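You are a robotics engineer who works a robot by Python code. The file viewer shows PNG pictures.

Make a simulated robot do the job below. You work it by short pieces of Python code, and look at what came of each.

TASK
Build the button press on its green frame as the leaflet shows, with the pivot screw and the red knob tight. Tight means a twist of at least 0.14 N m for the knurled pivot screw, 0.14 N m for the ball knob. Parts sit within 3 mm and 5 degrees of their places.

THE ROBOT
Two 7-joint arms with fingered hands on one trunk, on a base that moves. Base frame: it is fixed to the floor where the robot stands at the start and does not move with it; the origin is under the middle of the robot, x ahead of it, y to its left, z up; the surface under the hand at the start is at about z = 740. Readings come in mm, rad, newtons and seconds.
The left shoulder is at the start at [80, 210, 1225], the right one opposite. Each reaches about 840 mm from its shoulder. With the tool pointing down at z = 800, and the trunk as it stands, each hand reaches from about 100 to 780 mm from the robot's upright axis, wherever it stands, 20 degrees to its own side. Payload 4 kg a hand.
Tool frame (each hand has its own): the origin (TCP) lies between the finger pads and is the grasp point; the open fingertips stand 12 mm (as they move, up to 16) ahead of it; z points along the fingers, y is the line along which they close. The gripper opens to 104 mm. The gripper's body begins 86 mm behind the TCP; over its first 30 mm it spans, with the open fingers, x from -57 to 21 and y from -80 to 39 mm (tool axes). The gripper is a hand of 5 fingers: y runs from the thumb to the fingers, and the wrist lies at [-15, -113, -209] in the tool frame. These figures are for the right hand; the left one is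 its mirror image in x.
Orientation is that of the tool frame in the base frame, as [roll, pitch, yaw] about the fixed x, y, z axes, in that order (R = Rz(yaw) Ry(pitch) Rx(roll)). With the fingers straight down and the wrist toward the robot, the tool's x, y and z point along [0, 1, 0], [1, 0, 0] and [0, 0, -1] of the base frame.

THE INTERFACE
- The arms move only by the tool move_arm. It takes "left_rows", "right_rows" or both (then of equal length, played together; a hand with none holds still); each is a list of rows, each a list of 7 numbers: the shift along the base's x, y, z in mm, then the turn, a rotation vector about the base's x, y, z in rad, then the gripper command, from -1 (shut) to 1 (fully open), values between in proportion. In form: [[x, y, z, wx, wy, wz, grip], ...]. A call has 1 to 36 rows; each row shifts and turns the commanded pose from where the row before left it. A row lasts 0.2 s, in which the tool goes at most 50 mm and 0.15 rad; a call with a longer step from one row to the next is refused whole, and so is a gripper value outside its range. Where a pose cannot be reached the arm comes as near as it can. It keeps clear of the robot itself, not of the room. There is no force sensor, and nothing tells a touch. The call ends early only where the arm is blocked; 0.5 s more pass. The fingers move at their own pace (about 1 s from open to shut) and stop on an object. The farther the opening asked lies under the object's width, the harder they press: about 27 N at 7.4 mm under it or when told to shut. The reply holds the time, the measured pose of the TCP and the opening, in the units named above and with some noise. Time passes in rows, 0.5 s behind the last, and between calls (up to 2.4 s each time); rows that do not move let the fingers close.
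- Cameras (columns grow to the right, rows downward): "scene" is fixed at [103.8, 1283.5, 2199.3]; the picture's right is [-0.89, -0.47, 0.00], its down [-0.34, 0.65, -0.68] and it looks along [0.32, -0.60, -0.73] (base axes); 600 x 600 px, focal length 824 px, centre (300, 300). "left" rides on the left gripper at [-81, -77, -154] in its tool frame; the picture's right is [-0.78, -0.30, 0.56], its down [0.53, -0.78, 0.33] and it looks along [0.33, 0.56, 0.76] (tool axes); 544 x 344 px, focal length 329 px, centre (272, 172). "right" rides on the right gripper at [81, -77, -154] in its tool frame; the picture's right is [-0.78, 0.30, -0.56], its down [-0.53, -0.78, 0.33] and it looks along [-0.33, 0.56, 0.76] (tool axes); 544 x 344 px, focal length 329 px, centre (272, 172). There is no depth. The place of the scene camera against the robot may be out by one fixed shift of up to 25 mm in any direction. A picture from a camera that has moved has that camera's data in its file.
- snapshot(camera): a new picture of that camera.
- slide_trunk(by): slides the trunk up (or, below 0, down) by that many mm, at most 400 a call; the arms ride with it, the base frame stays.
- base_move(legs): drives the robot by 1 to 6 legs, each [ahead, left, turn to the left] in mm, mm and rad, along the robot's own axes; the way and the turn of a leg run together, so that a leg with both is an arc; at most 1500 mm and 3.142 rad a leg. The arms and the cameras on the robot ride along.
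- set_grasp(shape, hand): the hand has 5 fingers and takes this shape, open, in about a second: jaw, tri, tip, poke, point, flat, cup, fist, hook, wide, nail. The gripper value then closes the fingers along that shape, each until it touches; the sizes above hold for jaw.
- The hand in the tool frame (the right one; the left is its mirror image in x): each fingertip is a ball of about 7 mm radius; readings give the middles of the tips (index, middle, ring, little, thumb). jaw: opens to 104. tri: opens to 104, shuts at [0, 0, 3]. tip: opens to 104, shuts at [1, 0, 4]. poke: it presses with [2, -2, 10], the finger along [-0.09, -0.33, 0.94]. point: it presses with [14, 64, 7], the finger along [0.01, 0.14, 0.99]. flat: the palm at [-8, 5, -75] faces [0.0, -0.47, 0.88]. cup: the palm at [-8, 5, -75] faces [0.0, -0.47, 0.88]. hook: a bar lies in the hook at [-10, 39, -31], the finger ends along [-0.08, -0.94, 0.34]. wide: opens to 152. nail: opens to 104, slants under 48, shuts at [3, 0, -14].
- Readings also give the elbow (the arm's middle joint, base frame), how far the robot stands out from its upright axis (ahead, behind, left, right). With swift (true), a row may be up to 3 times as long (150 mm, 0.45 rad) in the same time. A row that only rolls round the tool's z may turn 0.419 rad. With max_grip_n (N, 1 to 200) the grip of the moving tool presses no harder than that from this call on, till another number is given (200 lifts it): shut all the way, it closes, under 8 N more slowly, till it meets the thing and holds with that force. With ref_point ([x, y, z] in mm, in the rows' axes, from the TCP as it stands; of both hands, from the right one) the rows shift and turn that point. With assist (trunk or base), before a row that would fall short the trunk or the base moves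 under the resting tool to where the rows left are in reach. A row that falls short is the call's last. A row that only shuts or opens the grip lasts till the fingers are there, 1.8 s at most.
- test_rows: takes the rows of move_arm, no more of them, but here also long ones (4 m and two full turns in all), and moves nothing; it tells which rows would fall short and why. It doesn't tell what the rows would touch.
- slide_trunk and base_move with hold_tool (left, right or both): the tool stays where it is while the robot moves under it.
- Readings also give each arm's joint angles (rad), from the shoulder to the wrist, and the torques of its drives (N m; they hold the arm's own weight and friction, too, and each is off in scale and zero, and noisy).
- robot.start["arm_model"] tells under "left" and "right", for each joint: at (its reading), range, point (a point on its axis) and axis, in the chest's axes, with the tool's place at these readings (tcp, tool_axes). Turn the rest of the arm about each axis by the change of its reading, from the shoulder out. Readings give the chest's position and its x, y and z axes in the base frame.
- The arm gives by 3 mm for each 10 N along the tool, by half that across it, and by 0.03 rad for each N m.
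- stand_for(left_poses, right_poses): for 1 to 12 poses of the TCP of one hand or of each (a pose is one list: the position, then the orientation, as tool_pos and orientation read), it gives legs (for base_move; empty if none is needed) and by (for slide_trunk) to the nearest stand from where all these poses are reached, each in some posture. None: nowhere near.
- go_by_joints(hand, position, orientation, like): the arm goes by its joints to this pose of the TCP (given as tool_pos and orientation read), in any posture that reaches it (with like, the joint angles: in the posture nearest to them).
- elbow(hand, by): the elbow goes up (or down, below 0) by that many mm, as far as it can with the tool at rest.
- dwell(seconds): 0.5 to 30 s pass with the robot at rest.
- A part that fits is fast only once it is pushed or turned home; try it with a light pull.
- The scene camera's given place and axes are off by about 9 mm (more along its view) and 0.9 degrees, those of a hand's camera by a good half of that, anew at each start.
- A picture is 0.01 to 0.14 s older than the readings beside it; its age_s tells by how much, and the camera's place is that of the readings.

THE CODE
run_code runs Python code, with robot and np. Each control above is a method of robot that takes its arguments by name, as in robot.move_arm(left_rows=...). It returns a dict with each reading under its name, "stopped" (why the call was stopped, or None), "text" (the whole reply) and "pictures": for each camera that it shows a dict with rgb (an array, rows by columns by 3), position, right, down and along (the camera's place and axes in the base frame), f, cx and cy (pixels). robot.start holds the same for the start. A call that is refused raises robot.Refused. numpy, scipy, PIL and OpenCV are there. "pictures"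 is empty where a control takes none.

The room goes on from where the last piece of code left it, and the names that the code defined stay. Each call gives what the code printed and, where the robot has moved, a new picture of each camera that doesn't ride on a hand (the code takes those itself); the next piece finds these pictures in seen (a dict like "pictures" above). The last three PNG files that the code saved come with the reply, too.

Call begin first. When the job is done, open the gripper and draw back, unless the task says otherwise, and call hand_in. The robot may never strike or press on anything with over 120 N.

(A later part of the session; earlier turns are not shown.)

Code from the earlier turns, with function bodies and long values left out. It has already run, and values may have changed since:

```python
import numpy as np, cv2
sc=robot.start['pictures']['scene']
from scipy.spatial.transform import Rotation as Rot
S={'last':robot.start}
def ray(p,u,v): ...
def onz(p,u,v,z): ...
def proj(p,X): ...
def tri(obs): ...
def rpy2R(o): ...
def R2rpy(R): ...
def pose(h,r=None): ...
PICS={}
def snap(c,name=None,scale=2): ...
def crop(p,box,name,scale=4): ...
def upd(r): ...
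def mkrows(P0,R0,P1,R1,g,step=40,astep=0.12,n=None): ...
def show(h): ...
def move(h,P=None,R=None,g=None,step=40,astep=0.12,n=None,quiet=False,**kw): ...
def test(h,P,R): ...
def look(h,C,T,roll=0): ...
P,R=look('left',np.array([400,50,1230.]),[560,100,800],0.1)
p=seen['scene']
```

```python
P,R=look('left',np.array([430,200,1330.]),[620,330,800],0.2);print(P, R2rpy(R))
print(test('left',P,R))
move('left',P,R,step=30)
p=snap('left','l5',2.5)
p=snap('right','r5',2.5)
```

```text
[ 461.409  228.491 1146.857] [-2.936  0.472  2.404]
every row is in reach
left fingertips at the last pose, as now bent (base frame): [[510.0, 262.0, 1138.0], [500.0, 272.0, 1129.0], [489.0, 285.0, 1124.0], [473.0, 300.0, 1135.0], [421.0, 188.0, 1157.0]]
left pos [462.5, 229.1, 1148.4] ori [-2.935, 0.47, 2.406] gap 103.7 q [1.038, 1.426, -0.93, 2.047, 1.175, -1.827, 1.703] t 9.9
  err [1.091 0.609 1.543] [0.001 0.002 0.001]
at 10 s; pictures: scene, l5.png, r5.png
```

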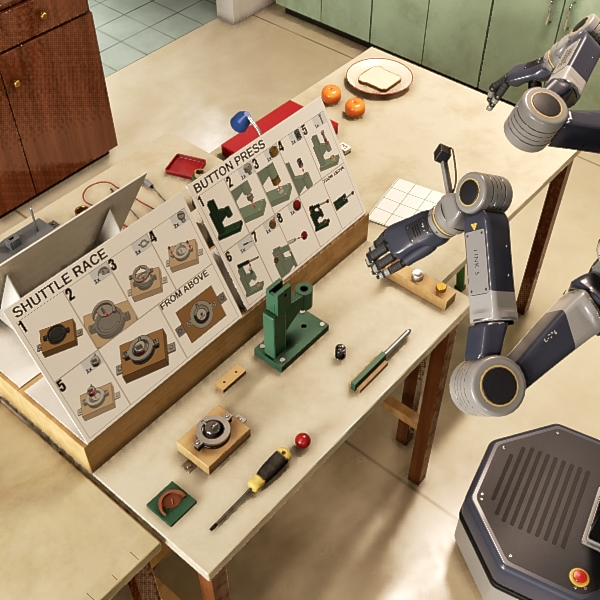

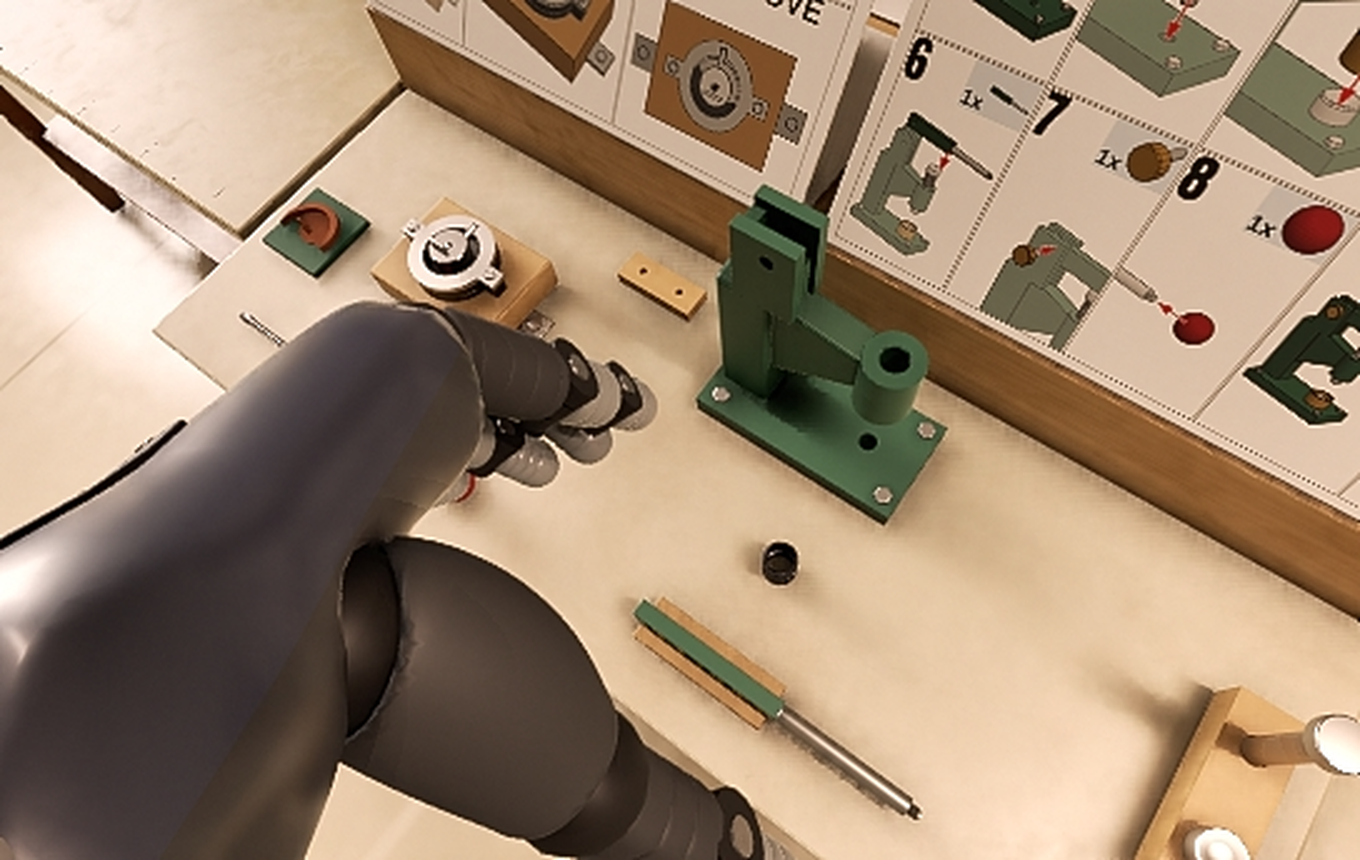

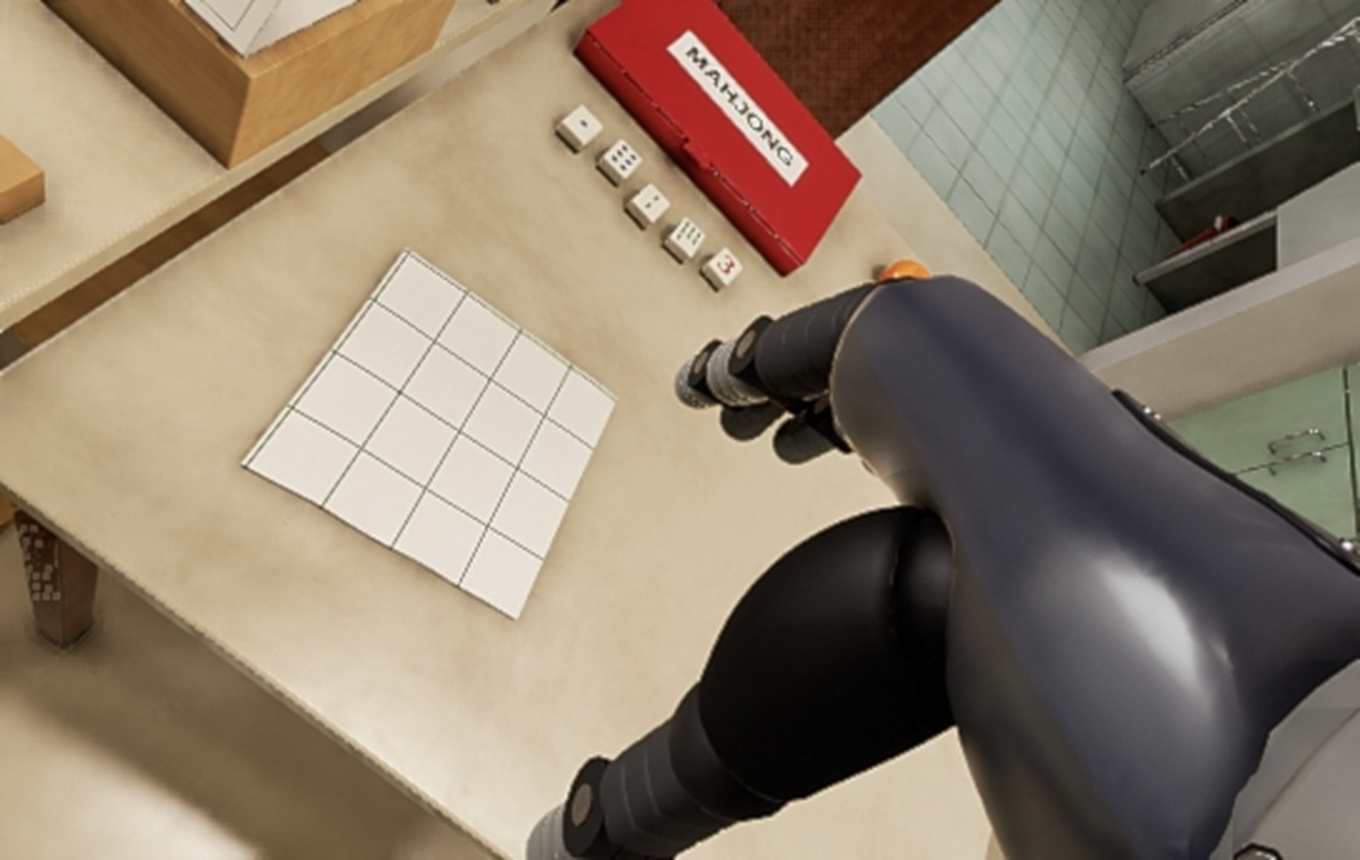

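```python
print(onz(sc,81,210,820),onz(sc,170,133,800),onz(sc,0,232,800))
upd(robot.slide_trunk(by=230)); show('left')
for C in [(600,300,1750),(650,350,1700),(700,350,1750)]:
  for roll in [0.2,0.6]:
    P,R=look('left',np.array(C,float),[1250,500,800],roll);print(P, R2rpy(R))
    print(test('left',P,R))
```

```text
[1337.578  132.52   820.   ] [1339.354 -269.655  800.   ] [1482.927  277.543  800.   ]
left pos [463.7, 227.7, 1377.1] ori [-2.935, 0.47, 2.406] gap 103.7 q [1.042, 1.438, -0.937, 2.047, 1.185, -1.82, 1.71] t 13.2
[ 674.307  328.909 1579.758] [3.111 0.509 1.991]
left hand would fall short: row 3 (row 3: the arm would meet the robot's body; short by 23.0 mm and 0.035 rad; another posture of the arm reaches the last pose; with assist the robot looks for a place from which the rows are in reach)
left fingertips at the last pose, as now bent (base frame): [[729.0, 346.0, 1583.0], [724.0, 360.0, 1574.0], [718.0, 376.0, 1569.0], [706.0, 395.0, 1578.0], [621.0, 303.0, 1577.0]]
[ 674.359  342.477 1582.65 ] [3.121 0.278 1.668]
left hand would fall short: row 3 (row 3: the arm would meet the robot's body; short by 82.0 mm and 0.192 rad; no clear posture reaches the last pose from here; it does with the base 100.0 mm ahead and 0.0 to the left; it does with the tool turned by [0.209, -0.157, 0.052] rad about the base axes; with assist the robot looks for a place from which the rows are in reach)
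left fingertips at the last pose, as now bent (base frame): [[732.0, 341.0, 1584.0], [732.0, 357.0, 1578.0], [731.0, 375.0, 1577.0], [726.0, 394.0, 1591.0], [615.0, 336.0, 1580.0]]
[ 722.558  374.096 1528.261] [3.133 0.507 1.948]
left hand would fall short: row 3 (row 3: the arm would meet the robot's body; short by 24.0 mm and 0.035 rad; another posture of the arm reaches the last pose; with assist the robot looks for a place from which the rows are in reach)
left fingertips at the last pose, as now bent (base frame): [[778.0, 389.0, 1530.0], [774.0, 402.0, 1521.0], [769.0, 418.0, 1516.0], [758.0, 438.0, 1526.0], [668.0, 351.0, 1527.0]]
[ 723.389  387.655 1531.075] [3.141 0.282 1.62 ]
left hand would fall short: row 3 (row 3: the arm would meet the robot's body; short by 54.0 mm and 0.122 rad; no clear posture reaches the last pose from here; it does with the base 71.0 mm ahead and 71.0 to the left; it does with the tool turned by [0.384, -0.332, 0.105] rad about the base axes; with assist the robot looks for a place from which the rows are in reach)
left fingertips at the last pose, as now bent (base frame): [[781.0, 383.0, 1531.0], [782.0, 399.0, 1525.0], [782.0, 417.0, 1524.0], [778.0, 436.0, 1539.0], [664.0, 384.0, 1530.0]]
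[ 761.693  372.814 1573.895] [-3.081  0.498  2.003]
left hand would fall short: row 3 (row 3: the arm would meet the robot's body; short by 96.0 mm and 0.105 rad; no clear posture reaches the last pose from here; it does with the base 200.0 mm ahead and 0.0 to the left; it does with the tool turned by [0.192, -0.419, 0.244] rad about the base axes; with assist the robot looks for a place from which the rows are in reach)
left fingertips at the last pose, as now bent (base frame): [[817.0, 389.0, 1572.0], [812.0, 402.0, 1563.0], [806.0, 418.0, 1559.0], [795.0, 438.0, 1568.0], [707.0, 348.0, 1576.0]]
[ 762.394  386.432 1576.451] [-3.079  0.293  1.659]
left hand would fall short: row 3 (row 3: the arm would meet the robot's body; short by 120.0 mm and 0.209 rad; no clear posture reaches the last pose from here; it does with the base 141.0 mm ahead and 141.0 to the left; with assist the robot looks for a place from which the rows are in reach)
left fingertips at the last pose, as now bent (base frame): [[820.0, 383.0, 1573.0], [820.0, 399.0, 1567.0], [820.0, 416.0, 1566.0], [816.0, 436.0, 1580.0], [703.0, 381.0, 1579.0]]
at 13 s; pictures: scene
```

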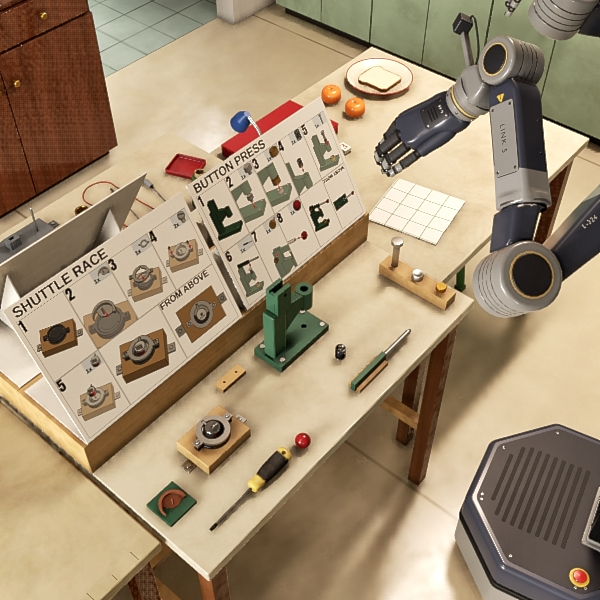

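```python
for C in [(680,200,1680),(640,200,1680),(640,200,1620)]:
    P,R=look('left',np.array(C,float),[1300,300,900],0.0);print(P, R2rpy(R))
    t=test('left',P,R);print(t)
    if t.startswith('every'):
        move('left',P,R);p=snap('left','l6',2.5);break
```

```text
[ 767.719  212.955 1514.238] [3.073 0.639 1.991]
every row is in reach
left fingertips at the last pose, as now bent (base frame): [[822.0, 232.0, 1520.0], [818.0, 244.0, 1509.0], [812.0, 259.0, 1502.0], [798.0, 279.0, 1508.0], [715.0, 185.0, 1510.0]]
left pos [767.0, 212.0, 1514.4] ori [3.072, 0.641, 1.988] gap 103.7 q [0.401, 1.768, -0.885, 0.632, 1.117, -1.199, 0.831] t 15.6
  err [-0.719 -0.955  0.162] [-0.002 -0.001 -0.003]
at 16 s; pictures: scene, l6.png
```

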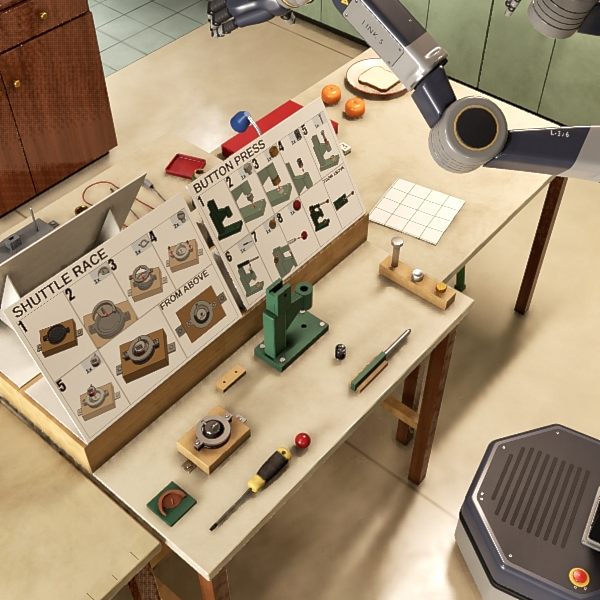

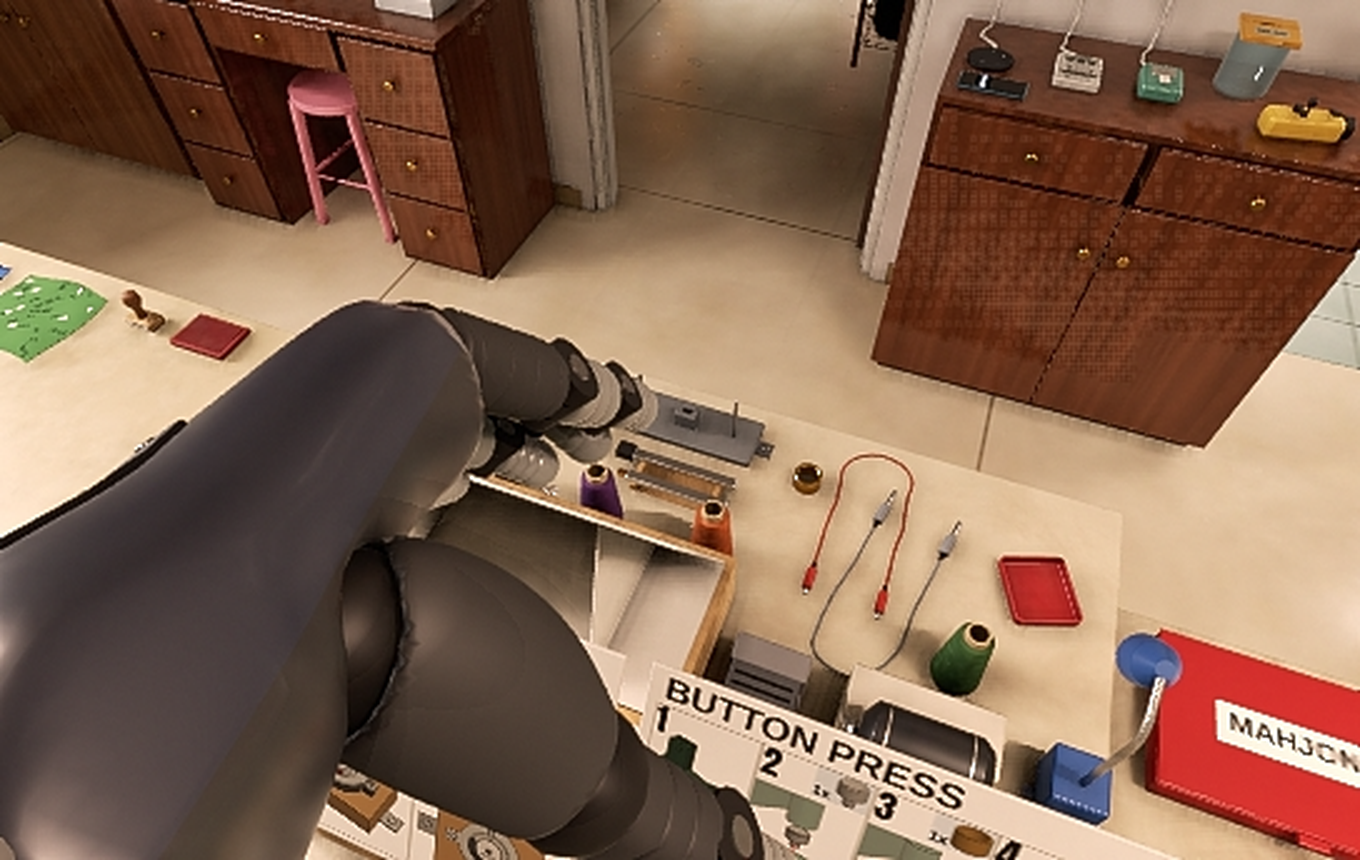

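```python
p=PICS['l6'];crop(p,(280,160,370,220),'c1',12)
print(tri([(p,807/2.5,472/2.5),(sc,81.5,208.5)]))
print('far corner',tri([(p,1122/2.5,513/2.5),(sc,170,133)]))
for uv in [(1122,513),(650,378),(0,240),(330,335),(875,357),(1205,447),(487,277),(860,278),(610,208)]:
    print(uv,onz(p,uv[0]/2.5,uv[1]/2.5,800),onz(p,uv[0]/2.5,uv[1]/2.5,0))
```

```text
(array([1326.035,  136.124,  828.578]), [array([-0. , -1.5]), array([1.6, 1.2])])
far corner (array([1335.896, -264.412,  804.984]), [array([0.1, 0.2]), array([-0.2, -0.1])])
(1122, 513) [1340.535 -267.119  800.   ] [1942.112 -691.125    0.   ]
(650, 378) [1474.827  369.045  800.   ] [2198.431  523.106    0.   ]
(0, 240) [1611.934 1512.099  800.   ] [2460.125 2704.828    0.   ]
(330, 335) [1484.779  864.861  800.   ] [2217.426 1469.459   -0.   ]
(875, 357) [1569.729   46.679  800.   ] [2379.569  -92.186    0.   ]
(1205, 447) [1469.524 -397.348  800.   ] [2188.31 -939.69    0.  ]
(487, 277) [1651.736  670.16   800.   ] [2536.095 1097.839    0.   ]
(860, 278) [1745.855   72.48   800.   ] [2715.737  -42.94     0.   ]
(610, 208) [1864.496  512.132  800.   ] [2942.184  796.214    0.   ]
at 16 s; pictures: c1.png
```

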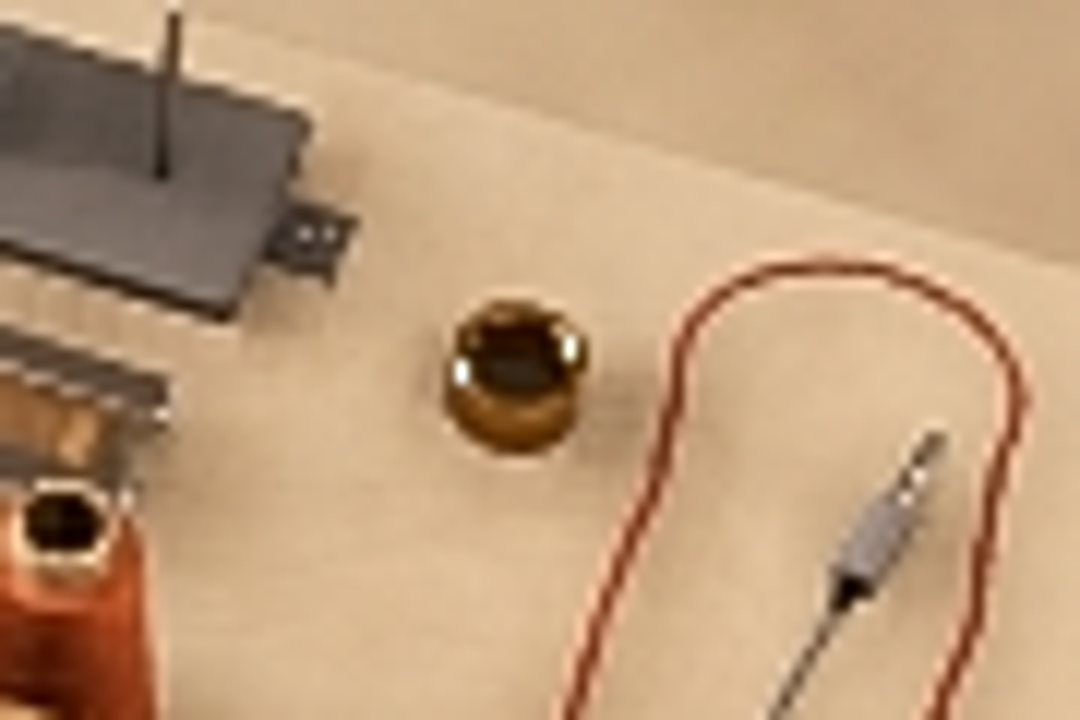

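```python
for n,(u,v,z) in dict(rt1=(372,47,740),rt2=(582,148,740),rt3=(470,262,740),rtfar=(290,97,740),cab1=(278,6,0),cab2=(370,45,0),cab3=(480,88,0),cab4=(500,100,0),pillar=(232,24,0),pillar2=(218,17,0),pillar3=(272,3,0),dresser=(110,152,0),dresser2=(0,215,0),leg=(521,314,0),leg2=(416,484,0),baseF=(457,540,250),baseF2=(490,447,250),baseF3=(558,425,250),baseF4=(490,600,250)).items():
    print(n,onz(sc,u,v,z))
show('right')
P,R=pose('right');print(R)
for T in [(700,-2000,500),(0,-2000,500)]:
  for C in [(400,-400,1550),(350,-500,1550)]:
    P,R=look('right',np.array(C,float),T,-0.2);print(P, R2rpy(R))
    print(test('right',P,R))
```

```text
rt1 [ 1061.851 -1061.929   740.   ]
rt2 [ 287.986 -833.761  740.   ]
rt3 [ 415.374 -231.456  740.   ]
rtfar [1165.825 -669.497  740.   ]
cab1 [ 2176.563 -2402.09      0.   ]
cab2 [ 1564.766 -2264.328     0.   ]
cab3 [  935.835 -2149.938     0.   ]
cab4 [  818.867 -2097.17      0.   ]
pillar [ 2298.284 -2118.795     0.   ]
pillar2 [ 2402.699 -2147.638     0.   ]
pillar3 [ 2221.755 -2416.183     0.   ]
dresser [2199.611 -919.041    0.   ]
dresser2 [2340.654 -375.472    0.   ]
leg [ 320.9   -832.151    0.   ]
leg2 [391.917 -16.586   0.   ]
baseF [205.778 232.237 250.   ]
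baseF2 [221.88  -71.799 250.   ]
baseF3 [  75.399 -231.126  250.   ]
baseF4 [ 80.819 342.184 250.   ]
right pos [425.4, -341.4, 1341.9] ori [-3.14, 0.002, 1.57] gap 103.7 q [-0.482, 1.82, 1.323, 2.012, -1.253, -1.663, -1.513] t 15.6
[[ 0.001  1.    -0.002]
 [ 1.    -0.001 -0.002]
 [-0.002 -0.002 -1.   ]]
[ 418.929 -537.232 1421.002] [ 2.679 -0.513  0.277]
every row is in reach
right fingertips at the last pose, as now bent (base frame): [[427.0, -590.0, 1445.0], [414.0, -596.0, 1436.0], [397.0, -598.0, 1431.0], [374.0, -594.0, 1437.0], [418.0, -484.0, 1397.0]]
[ 374.175 -633.026 1417.519] [ 2.708 -0.515  0.307]
every row is in reach
right fingertips at the last pose, as now bent (base frame): [[385.0, -686.0, 1440.0], [372.0, -692.0, 1431.0], [355.0, -695.0, 1426.0], [332.0, -692.0, 1432.0], [371.0, -579.0, 1394.0]]
[ 359.77  -533.356 1421.823] [ 2.673 -0.512 -0.15 ]
every row is in reach
right fingertips at the last pose, as now bent (base frame): [[346.0, -585.0, 1446.0], [331.0, -584.0, 1437.0], [315.0, -580.0, 1432.0], [296.0, -567.0, 1438.0], [381.0, -485.0, 1397.0]]
[ 312.805 -629.988 1417.519] [ 2.708 -0.515 -0.152]
every row is in reach
right fingertips at the last pose, as now bent (base frame): [[299.0, -682.0, 1439.0], [285.0, -682.0, 1431.0], [268.0, -677.0, 1425.0], [249.0, -665.0, 1432.0], [334.0, -580.0, 1394.0]]
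at 16 s; pictures: scene
```

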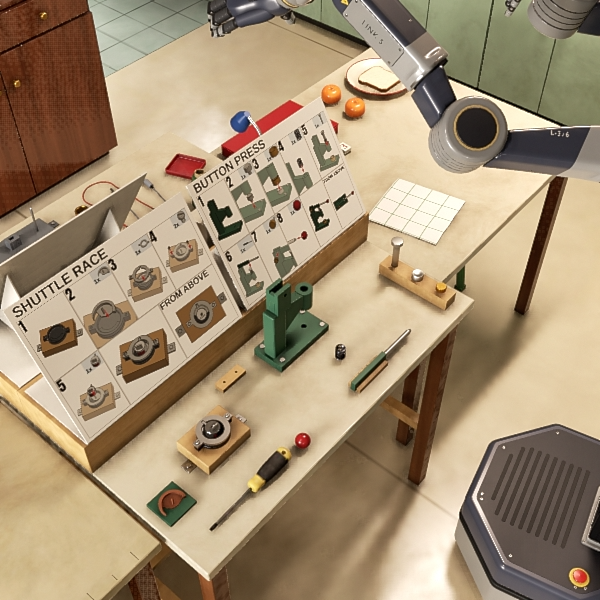

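```python
P,R=look('right',np.array((350,-450,1550.)),(300,-1500,300),-0.2);print(test('right',P,R))
move('right',P,R);p=snap('right','r6',2)
P,R=look('right',np.array((300,-450,1550.)),(-450,-1200,300),-0.2);print(test('right',P,R))
move('right',P,R);p=snap('right','r7',2)
```

```text
every row is in reach
right fingertips at the last pose, as now bent (base frame): [[335.0, -602.0, 1393.0], [320.0, -601.0, 1383.0], [304.0, -599.0, 1378.0], [282.0, -592.0, 1387.0], [350.0, -487.0, 1378.0]]
right pos [340.1, -544.4, 1384.4] ori [3.024, -0.514, -0.129] gap 103.7 q [-0.264, 1.808, 1.297, 2.107, -1.304, -1.002, -0.138] t 19.1
  err [ 1.262 -0.546 -1.593] [ 0.001  0.001 -0.002]
every row is in reach
right fingertips at the last pose, as now bent (base frame): [[184.0, -552.0, 1394.0], [174.0, -542.0, 1385.0], [164.0, -529.0, 1380.0], [152.0, -509.0, 1389.0], [273.0, -477.0, 1379.0]]
right pos [228.8, -512.8, 1387.5] ori [3.011, -0.518, -0.855] gap 103.6 q [-0.405, 1.518, 1.117, 2.199, -1.918, -1.073, 0.82] t 21.1
  err [ 0.704 -0.35   1.089] [-0.006  0.002  0.003]
at 21 s; pictures: scene, r6.png, r7.png
```

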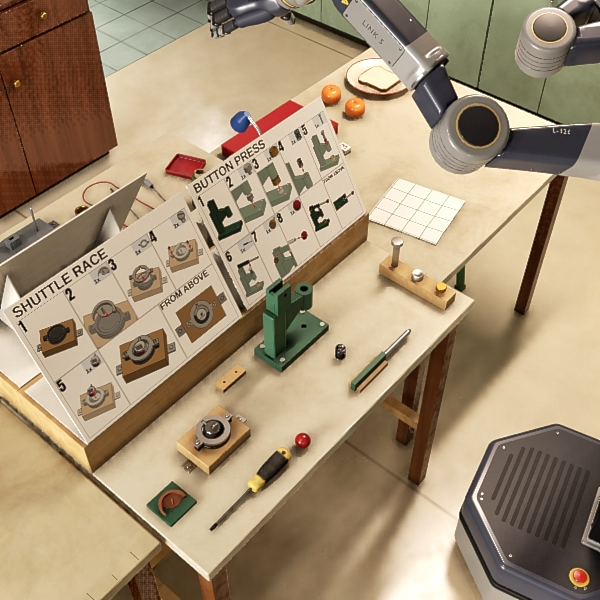

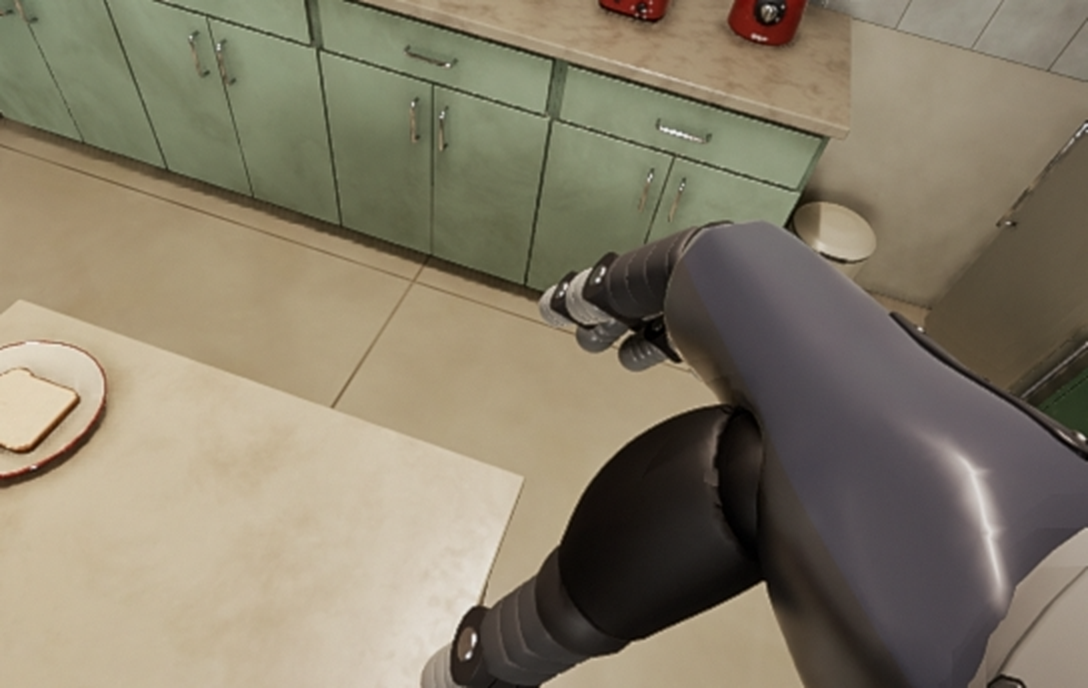

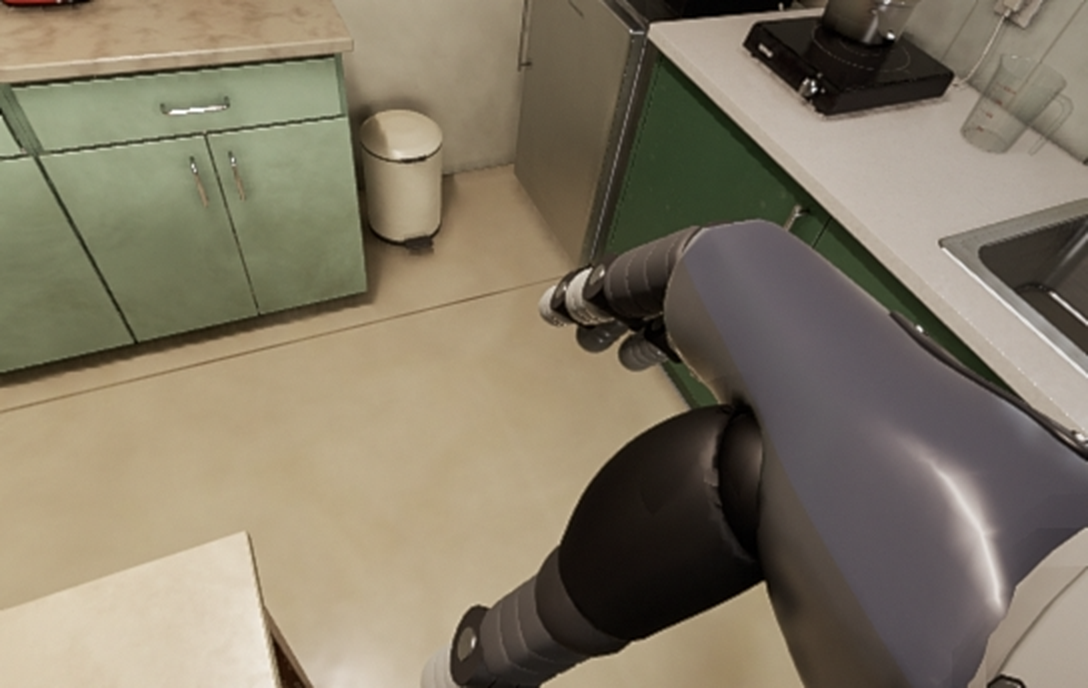

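```python
th=np.radians(-12.3);U=np.array([np.cos(th),np.sin(th)]);V=np.array([-np.sin(th),np.cos(th)])
def uv(X):return np.round([X[:2]@U,X[:2]@V])
p=PICS['r6'];q=PICS['r7']
print(tri([(p,524/2,477/2),(q,246/2,532/2)]))
for n,pp,u,v,z in [('t1',p,524,477,740),('t2',p,20,300,740),('t3',p,484,600,740),('cab',p,0,113,80),('cab',p,528,287,80),('cab',q,366,292,80),('cab',q,0,372,80),('ctr',q,353,48,900),('sink',q,690,405,80),('sinktop',q,648,32,900),('sinktop',q,1088,480,900),('fridge',q,585,265,0)]:
    X=onz(pp,u/2,v/2,z);print(n,X,uv(X))
for X in [(378,92),(545,795),(1340,-267),(1475,369),(2188,-940),(2380,-92),(2298,-2118),(1326,136),(1166,-670),(2536,1098)]:print(X,uv(np.array(X)))
Rdn=np.array([[0,1,0],[1,0,0],[0,0,-1.]])
def RZ(a):return Rot.from_euler('z',a,degrees=True).as_matrix()
def RY(a):return Rot.from_euler('y',a,degrees=True).as_matrix()
def RX(a):return Rot.from_euler('x',a,degrees=True).as_matrix()
for h,s in (('left',1),('right',-1)):
    print(test(h,[420,s*170,1280],RY(-25)@Rdn))
```

```text
(array([ 314.714, -933.199,  653.254]), [array([-0. ,  0.4]), array([-0.3, -0.4])])
t1 [ 318.392 -887.719  740.   ] [ 500. -800.]
t2 [ 1097.169 -1048.322   740.   ] [1295. -791.]
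t3 [ 346.015 -716.57   740.   ] [ 491. -626.]
cab [ 2239.07 -2308.53    80.  ] [ 2679. -1779.]
cab [  359.383 -1901.336    80.   ] [  756. -1781.]
cab [ -235.249 -1778.813    80.   ] [  149. -1788.]
cab [  664.548 -1960.651    80.   ] [ 1067. -1774.]
ctr [ -206.768 -1636.501   900.   ] [  147. -1643.]
sink [-812.97  -952.698   80.   ] [ -591. -1104.]
sinktop [ -836.946 -1467.536   900.   ] [ -505. -1612.]
sinktop [-558.663 -318.917  900.   ] [-478. -431.]
fridge [ -968.841 -1609.315     0.   ] [ -604. -1779.]
(378, 92) [350. 170.]
(545, 795) [363. 893.]
(1340, -267) [1366.   25.]
(1475, 369) [1363.  675.]
(2188, -940) [2338. -452.]
(2380, -92) [2345.  417.]
(2298, -2118) [ 2696. -1580.]
(1326, 136) [1267.  415.]
(1166, -670) [1282. -406.]
(2536, 1098) [2244. 1613.]
every row is in reach
left fingertips at the last pose, as now bent (base frame): [[473.0, 165.0, 1303.0], [475.0, 182.0, 1302.0], [474.0, 199.0, 1307.0], [463.0, 214.0, 1322.0], [367.0, 171.0, 1254.0]]
right hand would fall short: row 2, 3, 4, 5, 6 (row 2: the arm would meet the robot's body; short by 36.0 mm and 0.209 rad; another posture of the arm reaches the last pose; with assist the robot looks for a place from which the rows are in reach)
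right fingertips at the last pose, as now bent (base frame): [[471.0, -163.0, 1302.0], [473.0, -180.0, 1302.0], [471.0, -197.0, 1305.0], [461.0, -212.0, 1322.0], [365.0, -169.0, 1254.0]]
at 21 s; pictures: scene
```

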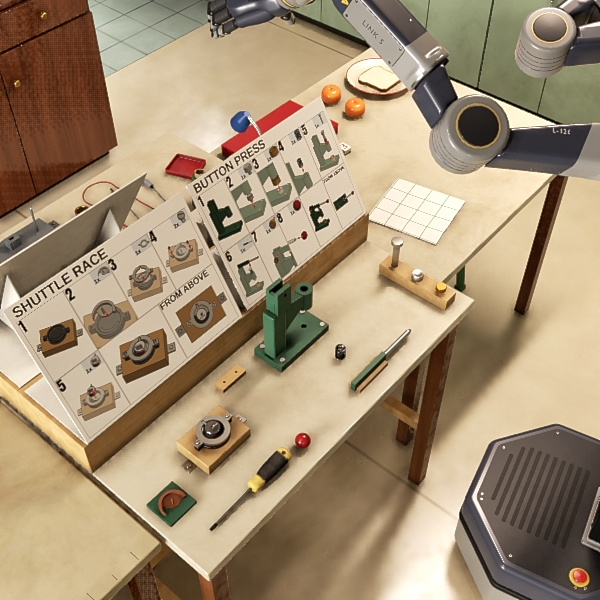

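```python
from scipy.optimize import least_squares
AM=robot.start['arm_model']
def fk_chest(h,q,allp=False):
    m=AM[h];R=np.eye(3);t=np.zeros(3);pts=[];axs=[]
    for i in range(7):
        a=np.array(m['axis'][i]);a=a/np.linalg.norm(a);p=np.array(m['point'][i])
        pts.append(R@p+t);axs.append(R@a)
        Ri=Rot.from_rotvec(a*(q[i]-m['at'][i])).as_matrix()
        t=R@(p-Ri@p)+t;R=R@Ri
    T=np.array(m['tool_axes']).T
    u_,_,v_=np.linalg.svd(T);T=u_@v_
    out=(R@np.array(m['tcp'])+t,R@T)
    return out+(np.array(pts),np.array(axs)) if allp else out
def chest(r=None):
    r=r or S['last'];return np.array(r['chest position']),np.array(r['chest axes']).T
def fk(h,q,ch=None):
    c,A=ch or chest();P,R,pts,ax=fk_chest(h,q,True);return A@P+c,A@R,pts@A.T+c
for h in ['left','right']:
    P,R,pts=fk(h,S['last'][h+'_joint angles']);P1,R1=pose(h);print(P-P1,Rot.from_matrix(R@R1.T).as_rotvec(),pts[3],S['last'][h+'_elbow'])
for h in ['left','right']:
    P,R,pts,ax=fk_chest(h,np.zeros(7),True);print(h,P,'\n',R,'\n',np.c_[pts,ax])
```

```text
[-3.658  0.115  1.417] [ 0.001 -0.005  0.002] [ 345.842  344.149 1507.349] [345.6, 345.6, 1508.0]
[-3.333 -1.33  -0.639] [ 0.002 -0.003  0.001] [ 348.915  -76.224 1435.973] [348.6, -77.3, 1435.3]
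left [  43.716  194.609 -834.91 ] 
 [[ 0.     0.8   -0.6  ]
 [ 1.     0.001  0.001]
 [ 0.001 -0.6   -0.8  ]] 
 [[  76.9    208.6     70.5     -0.002   -0.001    1.   ]
 [  77.102  208.658    0.5      0.      -1.      -0.001]
 [  77.305  208.745  -89.479   -0.002   -0.001    1.   ]
 [  57.791  209.022 -299.539   -0.      -1.      -0.001]
 [  78.     209.177 -395.502   -0.002   -0.001    1.   ]
 [  78.402  209.322 -599.457   -0.      -1.      -0.001]
 [  78.597  209.45  -669.398   -0.002   -0.001    1.   ]]
right [  43.814 -195.501 -835.37 ] 
 [[ 0.     0.8   -0.6  ]
 [ 1.     0.     0.001]
 [ 0.001 -0.6   -0.8  ]] 
 [[  76.9   -211.4     70.1      0.002    0.001   -1.   ]
 [  77.107 -211.317    0.1     -0.      -1.      -0.001]
 [  77.332 -211.231  -89.845    0.002    0.001   -1.   ]
 [  57.79  -211.053 -299.933    0.      -1.      -0.001]
 [  78.017 -211.014 -395.909    0.002    0.001   -1.   ]
 [  78.549 -210.792 -599.888    0.      -1.      -0.001]
 [  78.749 -210.722 -669.969    0.002    0.001   -1.   ]]
at 21 s; pictures: none, as the robot has not moved
```

```python
LIM=np.array(AM['left']['range'])
qt=[0.05,0.25,0,1.9,0,-1.2,0]
def goq(h,q):
    P,R,pts=fk(h,q)
    r=upd(robot.go_by_joints(hand=h,position=list(map(float,P)),orientation=list(map(float,R2rpy(R))),like=list(map(float,q))));show(h);return r
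for h in ['left','right']:
    P,R,pts=fk(h,qt);print(P,R2rpy(R),pts[3],pts[5])
goq('left',qt);r=goq('right',qt);print(r['text'])
```

```text
[ 546.948  217.918 1180.262] [ 2.838 -0.001  1.621] [ 135.609  212.374 1165.325] [ 375.61   224.196 1345.98 ]
[ 546.915 -218.739 1180.049] [ 2.838 -0.001  1.521] [ 135.603 -213.192 1165.052] [ 375.553 -225.349 1345.832]
left pos [546.2, 216.8, 1181.0] ori [2.843, -0.004, 1.622] gap 103.7 q [0.045, 0.244, 0.002, 1.909, -0.003, -1.206, 0.002] t 24.7
right pos [546.7, -220.4, 1182.0] ori [2.837, 0.005, 1.521] gap 103.6 q [0.038, 0.246, 0.016, 1.909, -0.002, -1.204, -0.01] t 29.2
time: 29.2
left_tool_pos: [546.3, 216.8, 1180.9]
left_orientation: [2.843, -0.002, 1.622]
left_finger_gap: 103.7
left_shape: jaw
left_fingertips: [[-6.4, 57.8, 3.2], [10.3, 59.4, 3.8], [28.3, 60.7, 0.3], [43.0, 56.8, -18.9], [-0.3, -58.6, 2.1]]
left_joint angles: [0.045, 0.246, 0.0, 1.908, -0.003, -1.206, 0.002]
left_joint torques: [-0.18, 7.73, 0.36, 5.49, -0.12, 1.08, 0.19]
left_elbow: [133.4, 211.8, 1167.6]
right_tool_pos: [546.7, -220.4, 1182.0]
right_orientation: [2.837, 0.005, 1.521]
right_finger_gap: 103.6
right_shape: jaw
right_fingertips: [[6.0, 58.4, 3.5], [-11.8, 58.6, 4.1], [-28.1, 59.1, 0.4], [-42.8, 56.6, -18.6], [-0.1, -59.8, 1.6]]
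right_joint angles: [0.038, 0.246, 0.016, 1.909, -0.002, -1.204, -0.01]
right_joint torques: [0.6, 8.28, -0.28, 6.71, 0.16, 0.99, -0.04]
right_elbow: [133.7, -213.3, 1166.2]
trunk travel left (down, up): [-836.0, 4.0]
robot x, y, heading: [1.4, 0.2, -0.002]
stands out: [616.0, 270.0, 279.0, 282.0]
chest position: [3.1, 0.1, 1461.9]
chest axes: [[1.0, 0.0, -0.0021], [0.0, 1.0, -0.0001], [0.0021, 0.0001, 1.0]]
at 29 s; pictures: scene
```

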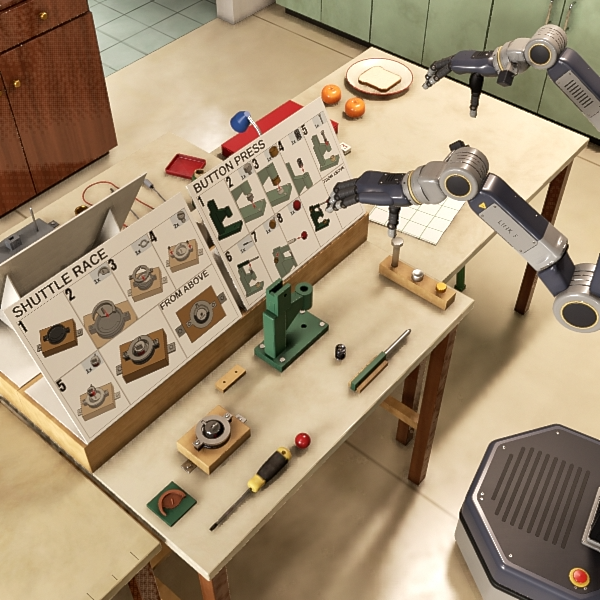

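```python
def base():
    x,y,a=S['last']['robot x, y, heading'];return np.array([x,y]),a
def drive(u,v,hd):
    # go to room coords (u,v) with present heading, then/only turn to hd (deg rel. to U)
    p,a=base();T=u*U+v*V;d=T-p
    legs=[]
    loc=np.array([np.cos(a)*d[0]+np.sin(a)*d[1],-np.sin(a)*d[0]+np.cos(a)*d[1]])
    n=int(np.ceil(np.linalg.norm(loc)/1400))
    if np.linalg.norm(loc)>3:
        legs+=[[float(loc[0]/n),float(loc[1]/n),0.]]*n
    da=(th+np.radians(hd)-a+np.pi)%(2*np.pi)-np.pi
    if abs(da)>0.004:legs.append([0.,0.,float(da)])
    r=upd(robot.base_move(legs=legs));p,a=base();print('base uv',uv(p),'hd',np.degrees(a-th),'t',r['time'])
    return r
drive(0,0,0)
r=drive(0,-1240,0);print(r['text'])
snap('left','l7');snap('right','r7');
```

```text
base uv [-2.  1.] hd 0.03870318420038458 t 30.5
base uv [   -9. -1236.] hd -0.820733508495851 t 37.0
time: 37.0
left_tool_pos: [310.3, -1120.6, 1179.9]
left_orientation: [2.842, -0.001, 1.385]
left_finger_gap: 103.7
left_shape: jaw
left_fingertips: [[-6.4, 57.8, 3.2], [10.3, 59.4, 3.8], [28.3, 60.7, 0.3], [43.0, 56.8, -18.9], [-0.3, -58.6, 2.1]]
left_joint angles: [0.045, 0.246, 0.0, 1.908, -0.003, -1.206, 0.003]
left_joint torques: [-0.07, 7.81, 0.26, 5.5, -0.04, 1.08, 0.13]
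left_elbow: [-94.6, -1026.3, 1166.2]
right_tool_pos: [207.7, -1544.1, 1181.4]
right_orientation: [2.839, 0.002, 1.288]
right_finger_gap: 103.6
right_shape: jaw
right_fingertips: [[6.0, 58.4, 3.5], [-11.8, 58.6, 4.1], [-28.1, 59.1, 0.4], [-42.8, 56.6, -18.6], [-0.1, -59.8, 1.6]]
right_joint angles: [0.038, 0.244, 0.017, 1.913, 0.002, -1.206, -0.009]
right_joint torques: [-0.42, 7.84, -0.13, 6.51, 0.07, 1.08, 0.02]
right_elbow: [-192.2, -1439.6, 1167.8]
trunk travel left (down, up): [-837.0, 3.0]
robot x, y, heading: [-272.1, -1205.9, -0.229]
stands out: [616.0, 270.0, 278.0, 283.0]
chest position: [-270.1, -1204.3, 1460.8]
chest axes: [[0.9727, -0.2319, -0.0022], [0.2319, 0.9727, 0.0009], [0.0019, -0.0014, 1.0]]
at 37 s; pictures: scene, l7.png, r7.png
```

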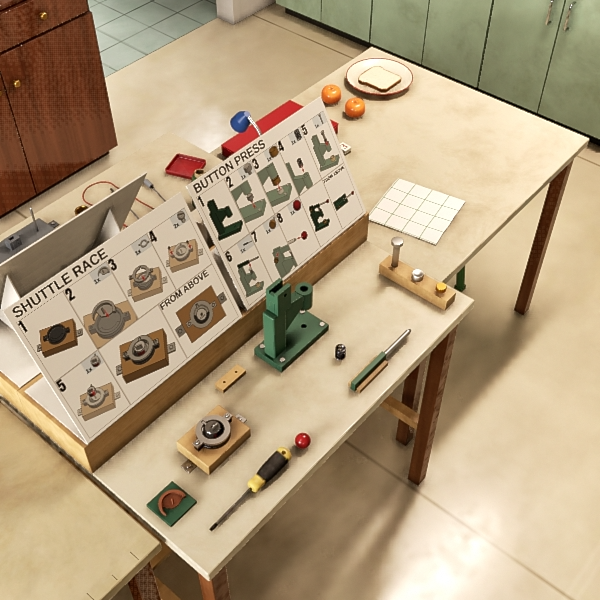

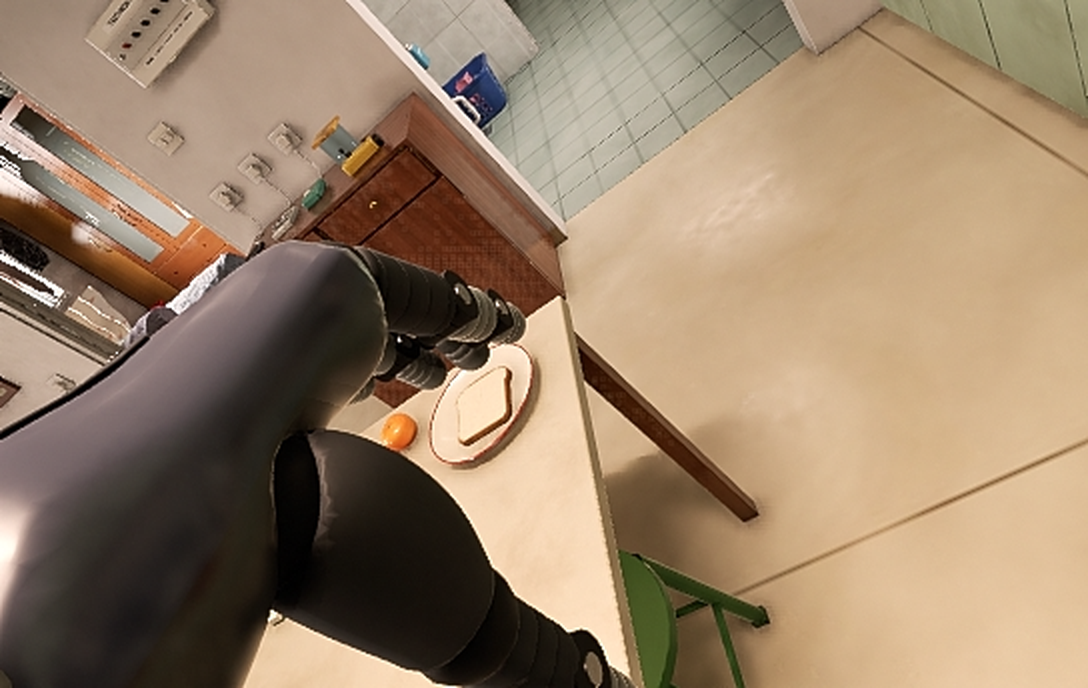

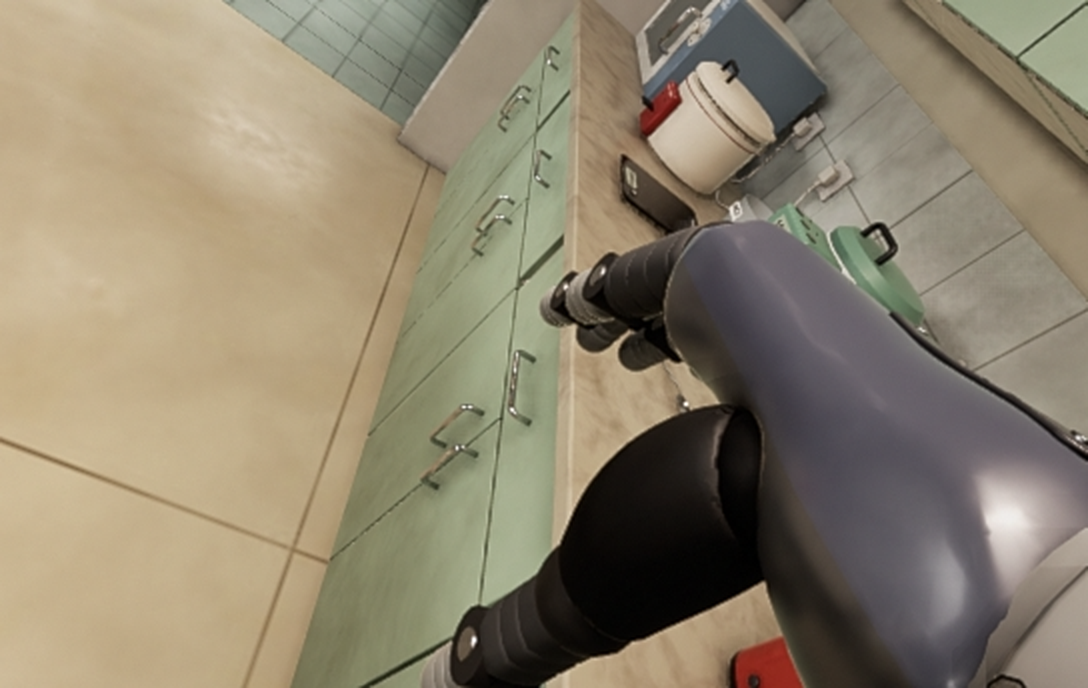

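```python
p=PICS['l7'];q=PICS['r7']
for n,pp,u,v,z in [('stoolfoot',p,767,620,0),('leg',p,757,517,0),('corner',p,563,295,740),('seat',p,677,620,450),('cab',q,330,560,80),('cab',q,445,175,80),('pillar',q,398,140,0),('ctr',q,556,500,800),('ctr',q,556,500,900),('wall',p,568,240,0)]:
    X=onz(pp,u/2,v/2,z);print(n,X,uv(X))
```

```text
stoolfoot [ 820.912 -907.256    0.   ] [ 995. -712.]
leg [ 1013.814 -1007.7       0.   ] [1205. -769.]
corner [ 1053.563 -1053.917   740.   ] [1254. -805.]
seat [ 671.421 -890.377  450.   ] [ 846. -727.]
cab [  655.752 -1940.5      80.   ] [ 1054. -1756.]
cab [ 2130.561 -2220.903    80.   ] [ 2555. -1716.]
pillar [ 2319.576 -2067.795     0.   ] [ 2707. -1526.]
ctr [  449.406 -1898.652   800.   ] [  844. -1759.]
ctr [  383.234 -1806.529   900.   ] [  759. -1683.]
wall [ 2476.587 -1021.216     0.   ] [2637. -470.]
at 37 s; pictures: none, as the robot has not moved
```

```python
drive(0,-1240,0)
drive(900,-1240,0)
drive(1850,-1230,0)
r=drive(1850,-1200,90)
snap('left','l7');snap('right','r7');
```

```text
base uv [   -2. -1234.] hd -0.36236727239119204 t 38.4
base uv [  901. -1260.] hd -2.4823111143752383 t 44.6
base uv [ 1864. -1236.] hd -0.5915503904435215 t 51.4
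base uv [ 1850. -1201.] hd 87.47206272116401 t 55.9
at 56 s; pictures: scene, l7.png, r7.png
```

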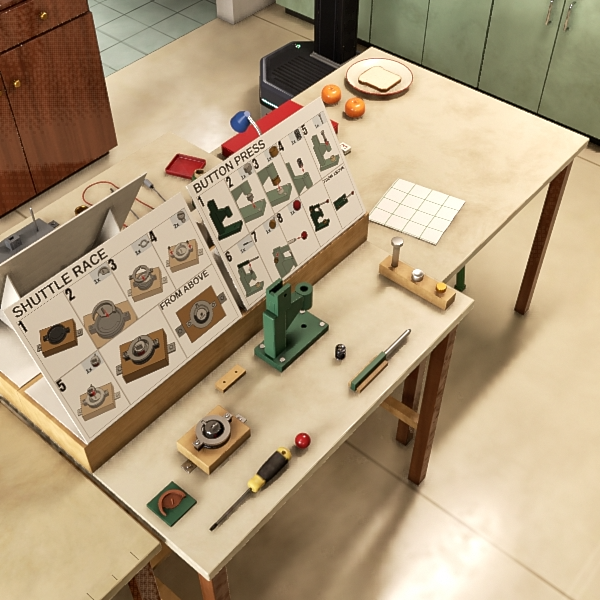

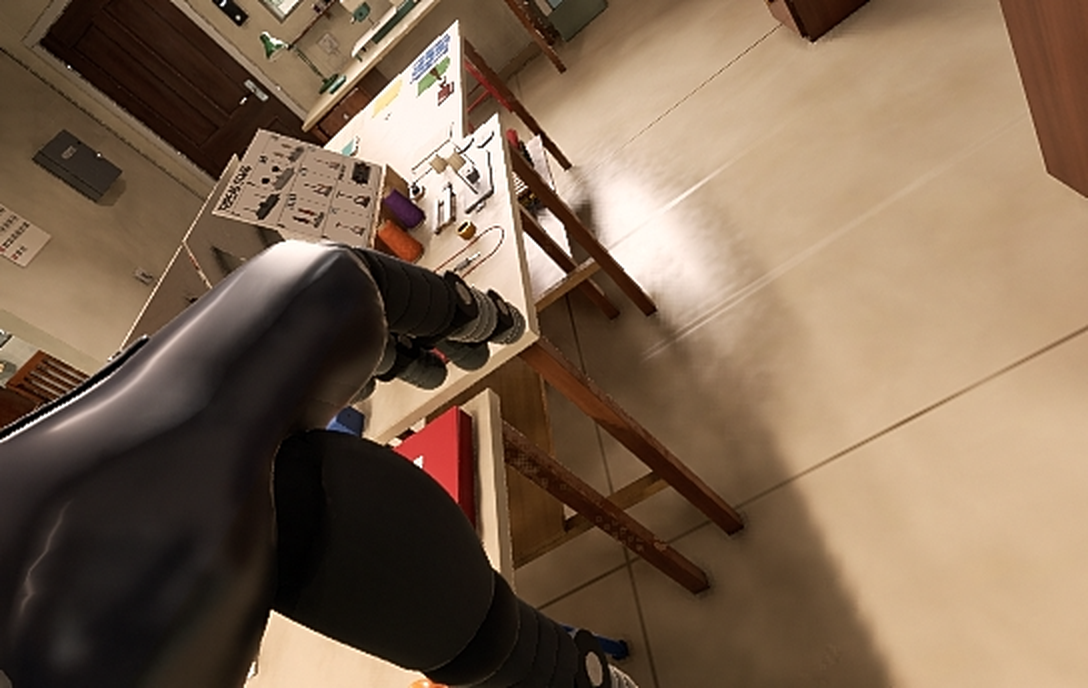

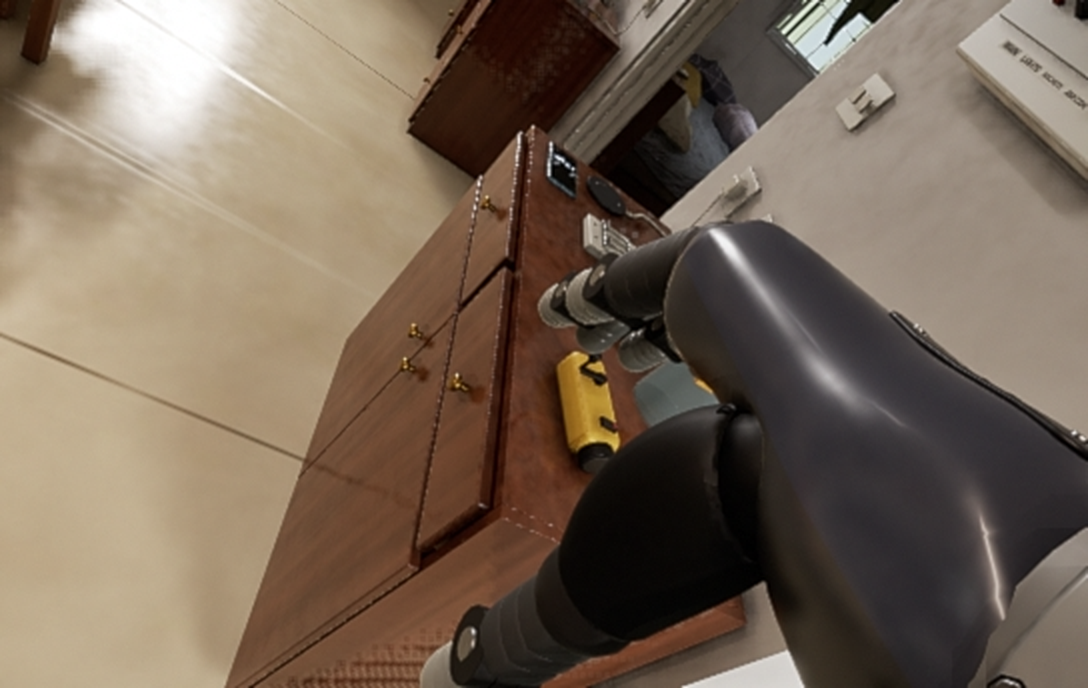

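```python
drive(1830,-1000,90)
drive(1820,-200,90)
drive(1820,600,90)
r=drive(1820,600,180)
snap('left','l8');snap('right','r8');
```

```text
base uv [ 1829. -1007.] hd 90.05037279925271 t 58.6
base uv [1822. -196.] hd 90.1076685787658 t 64.0
base uv [1820.  601.] hd 90.68062637389662 t 69.7
base uv [1812.  598.] hd 179.77556351673962 t 73.7
at 74 s; pictures: scene, l8.png, r8.png
```

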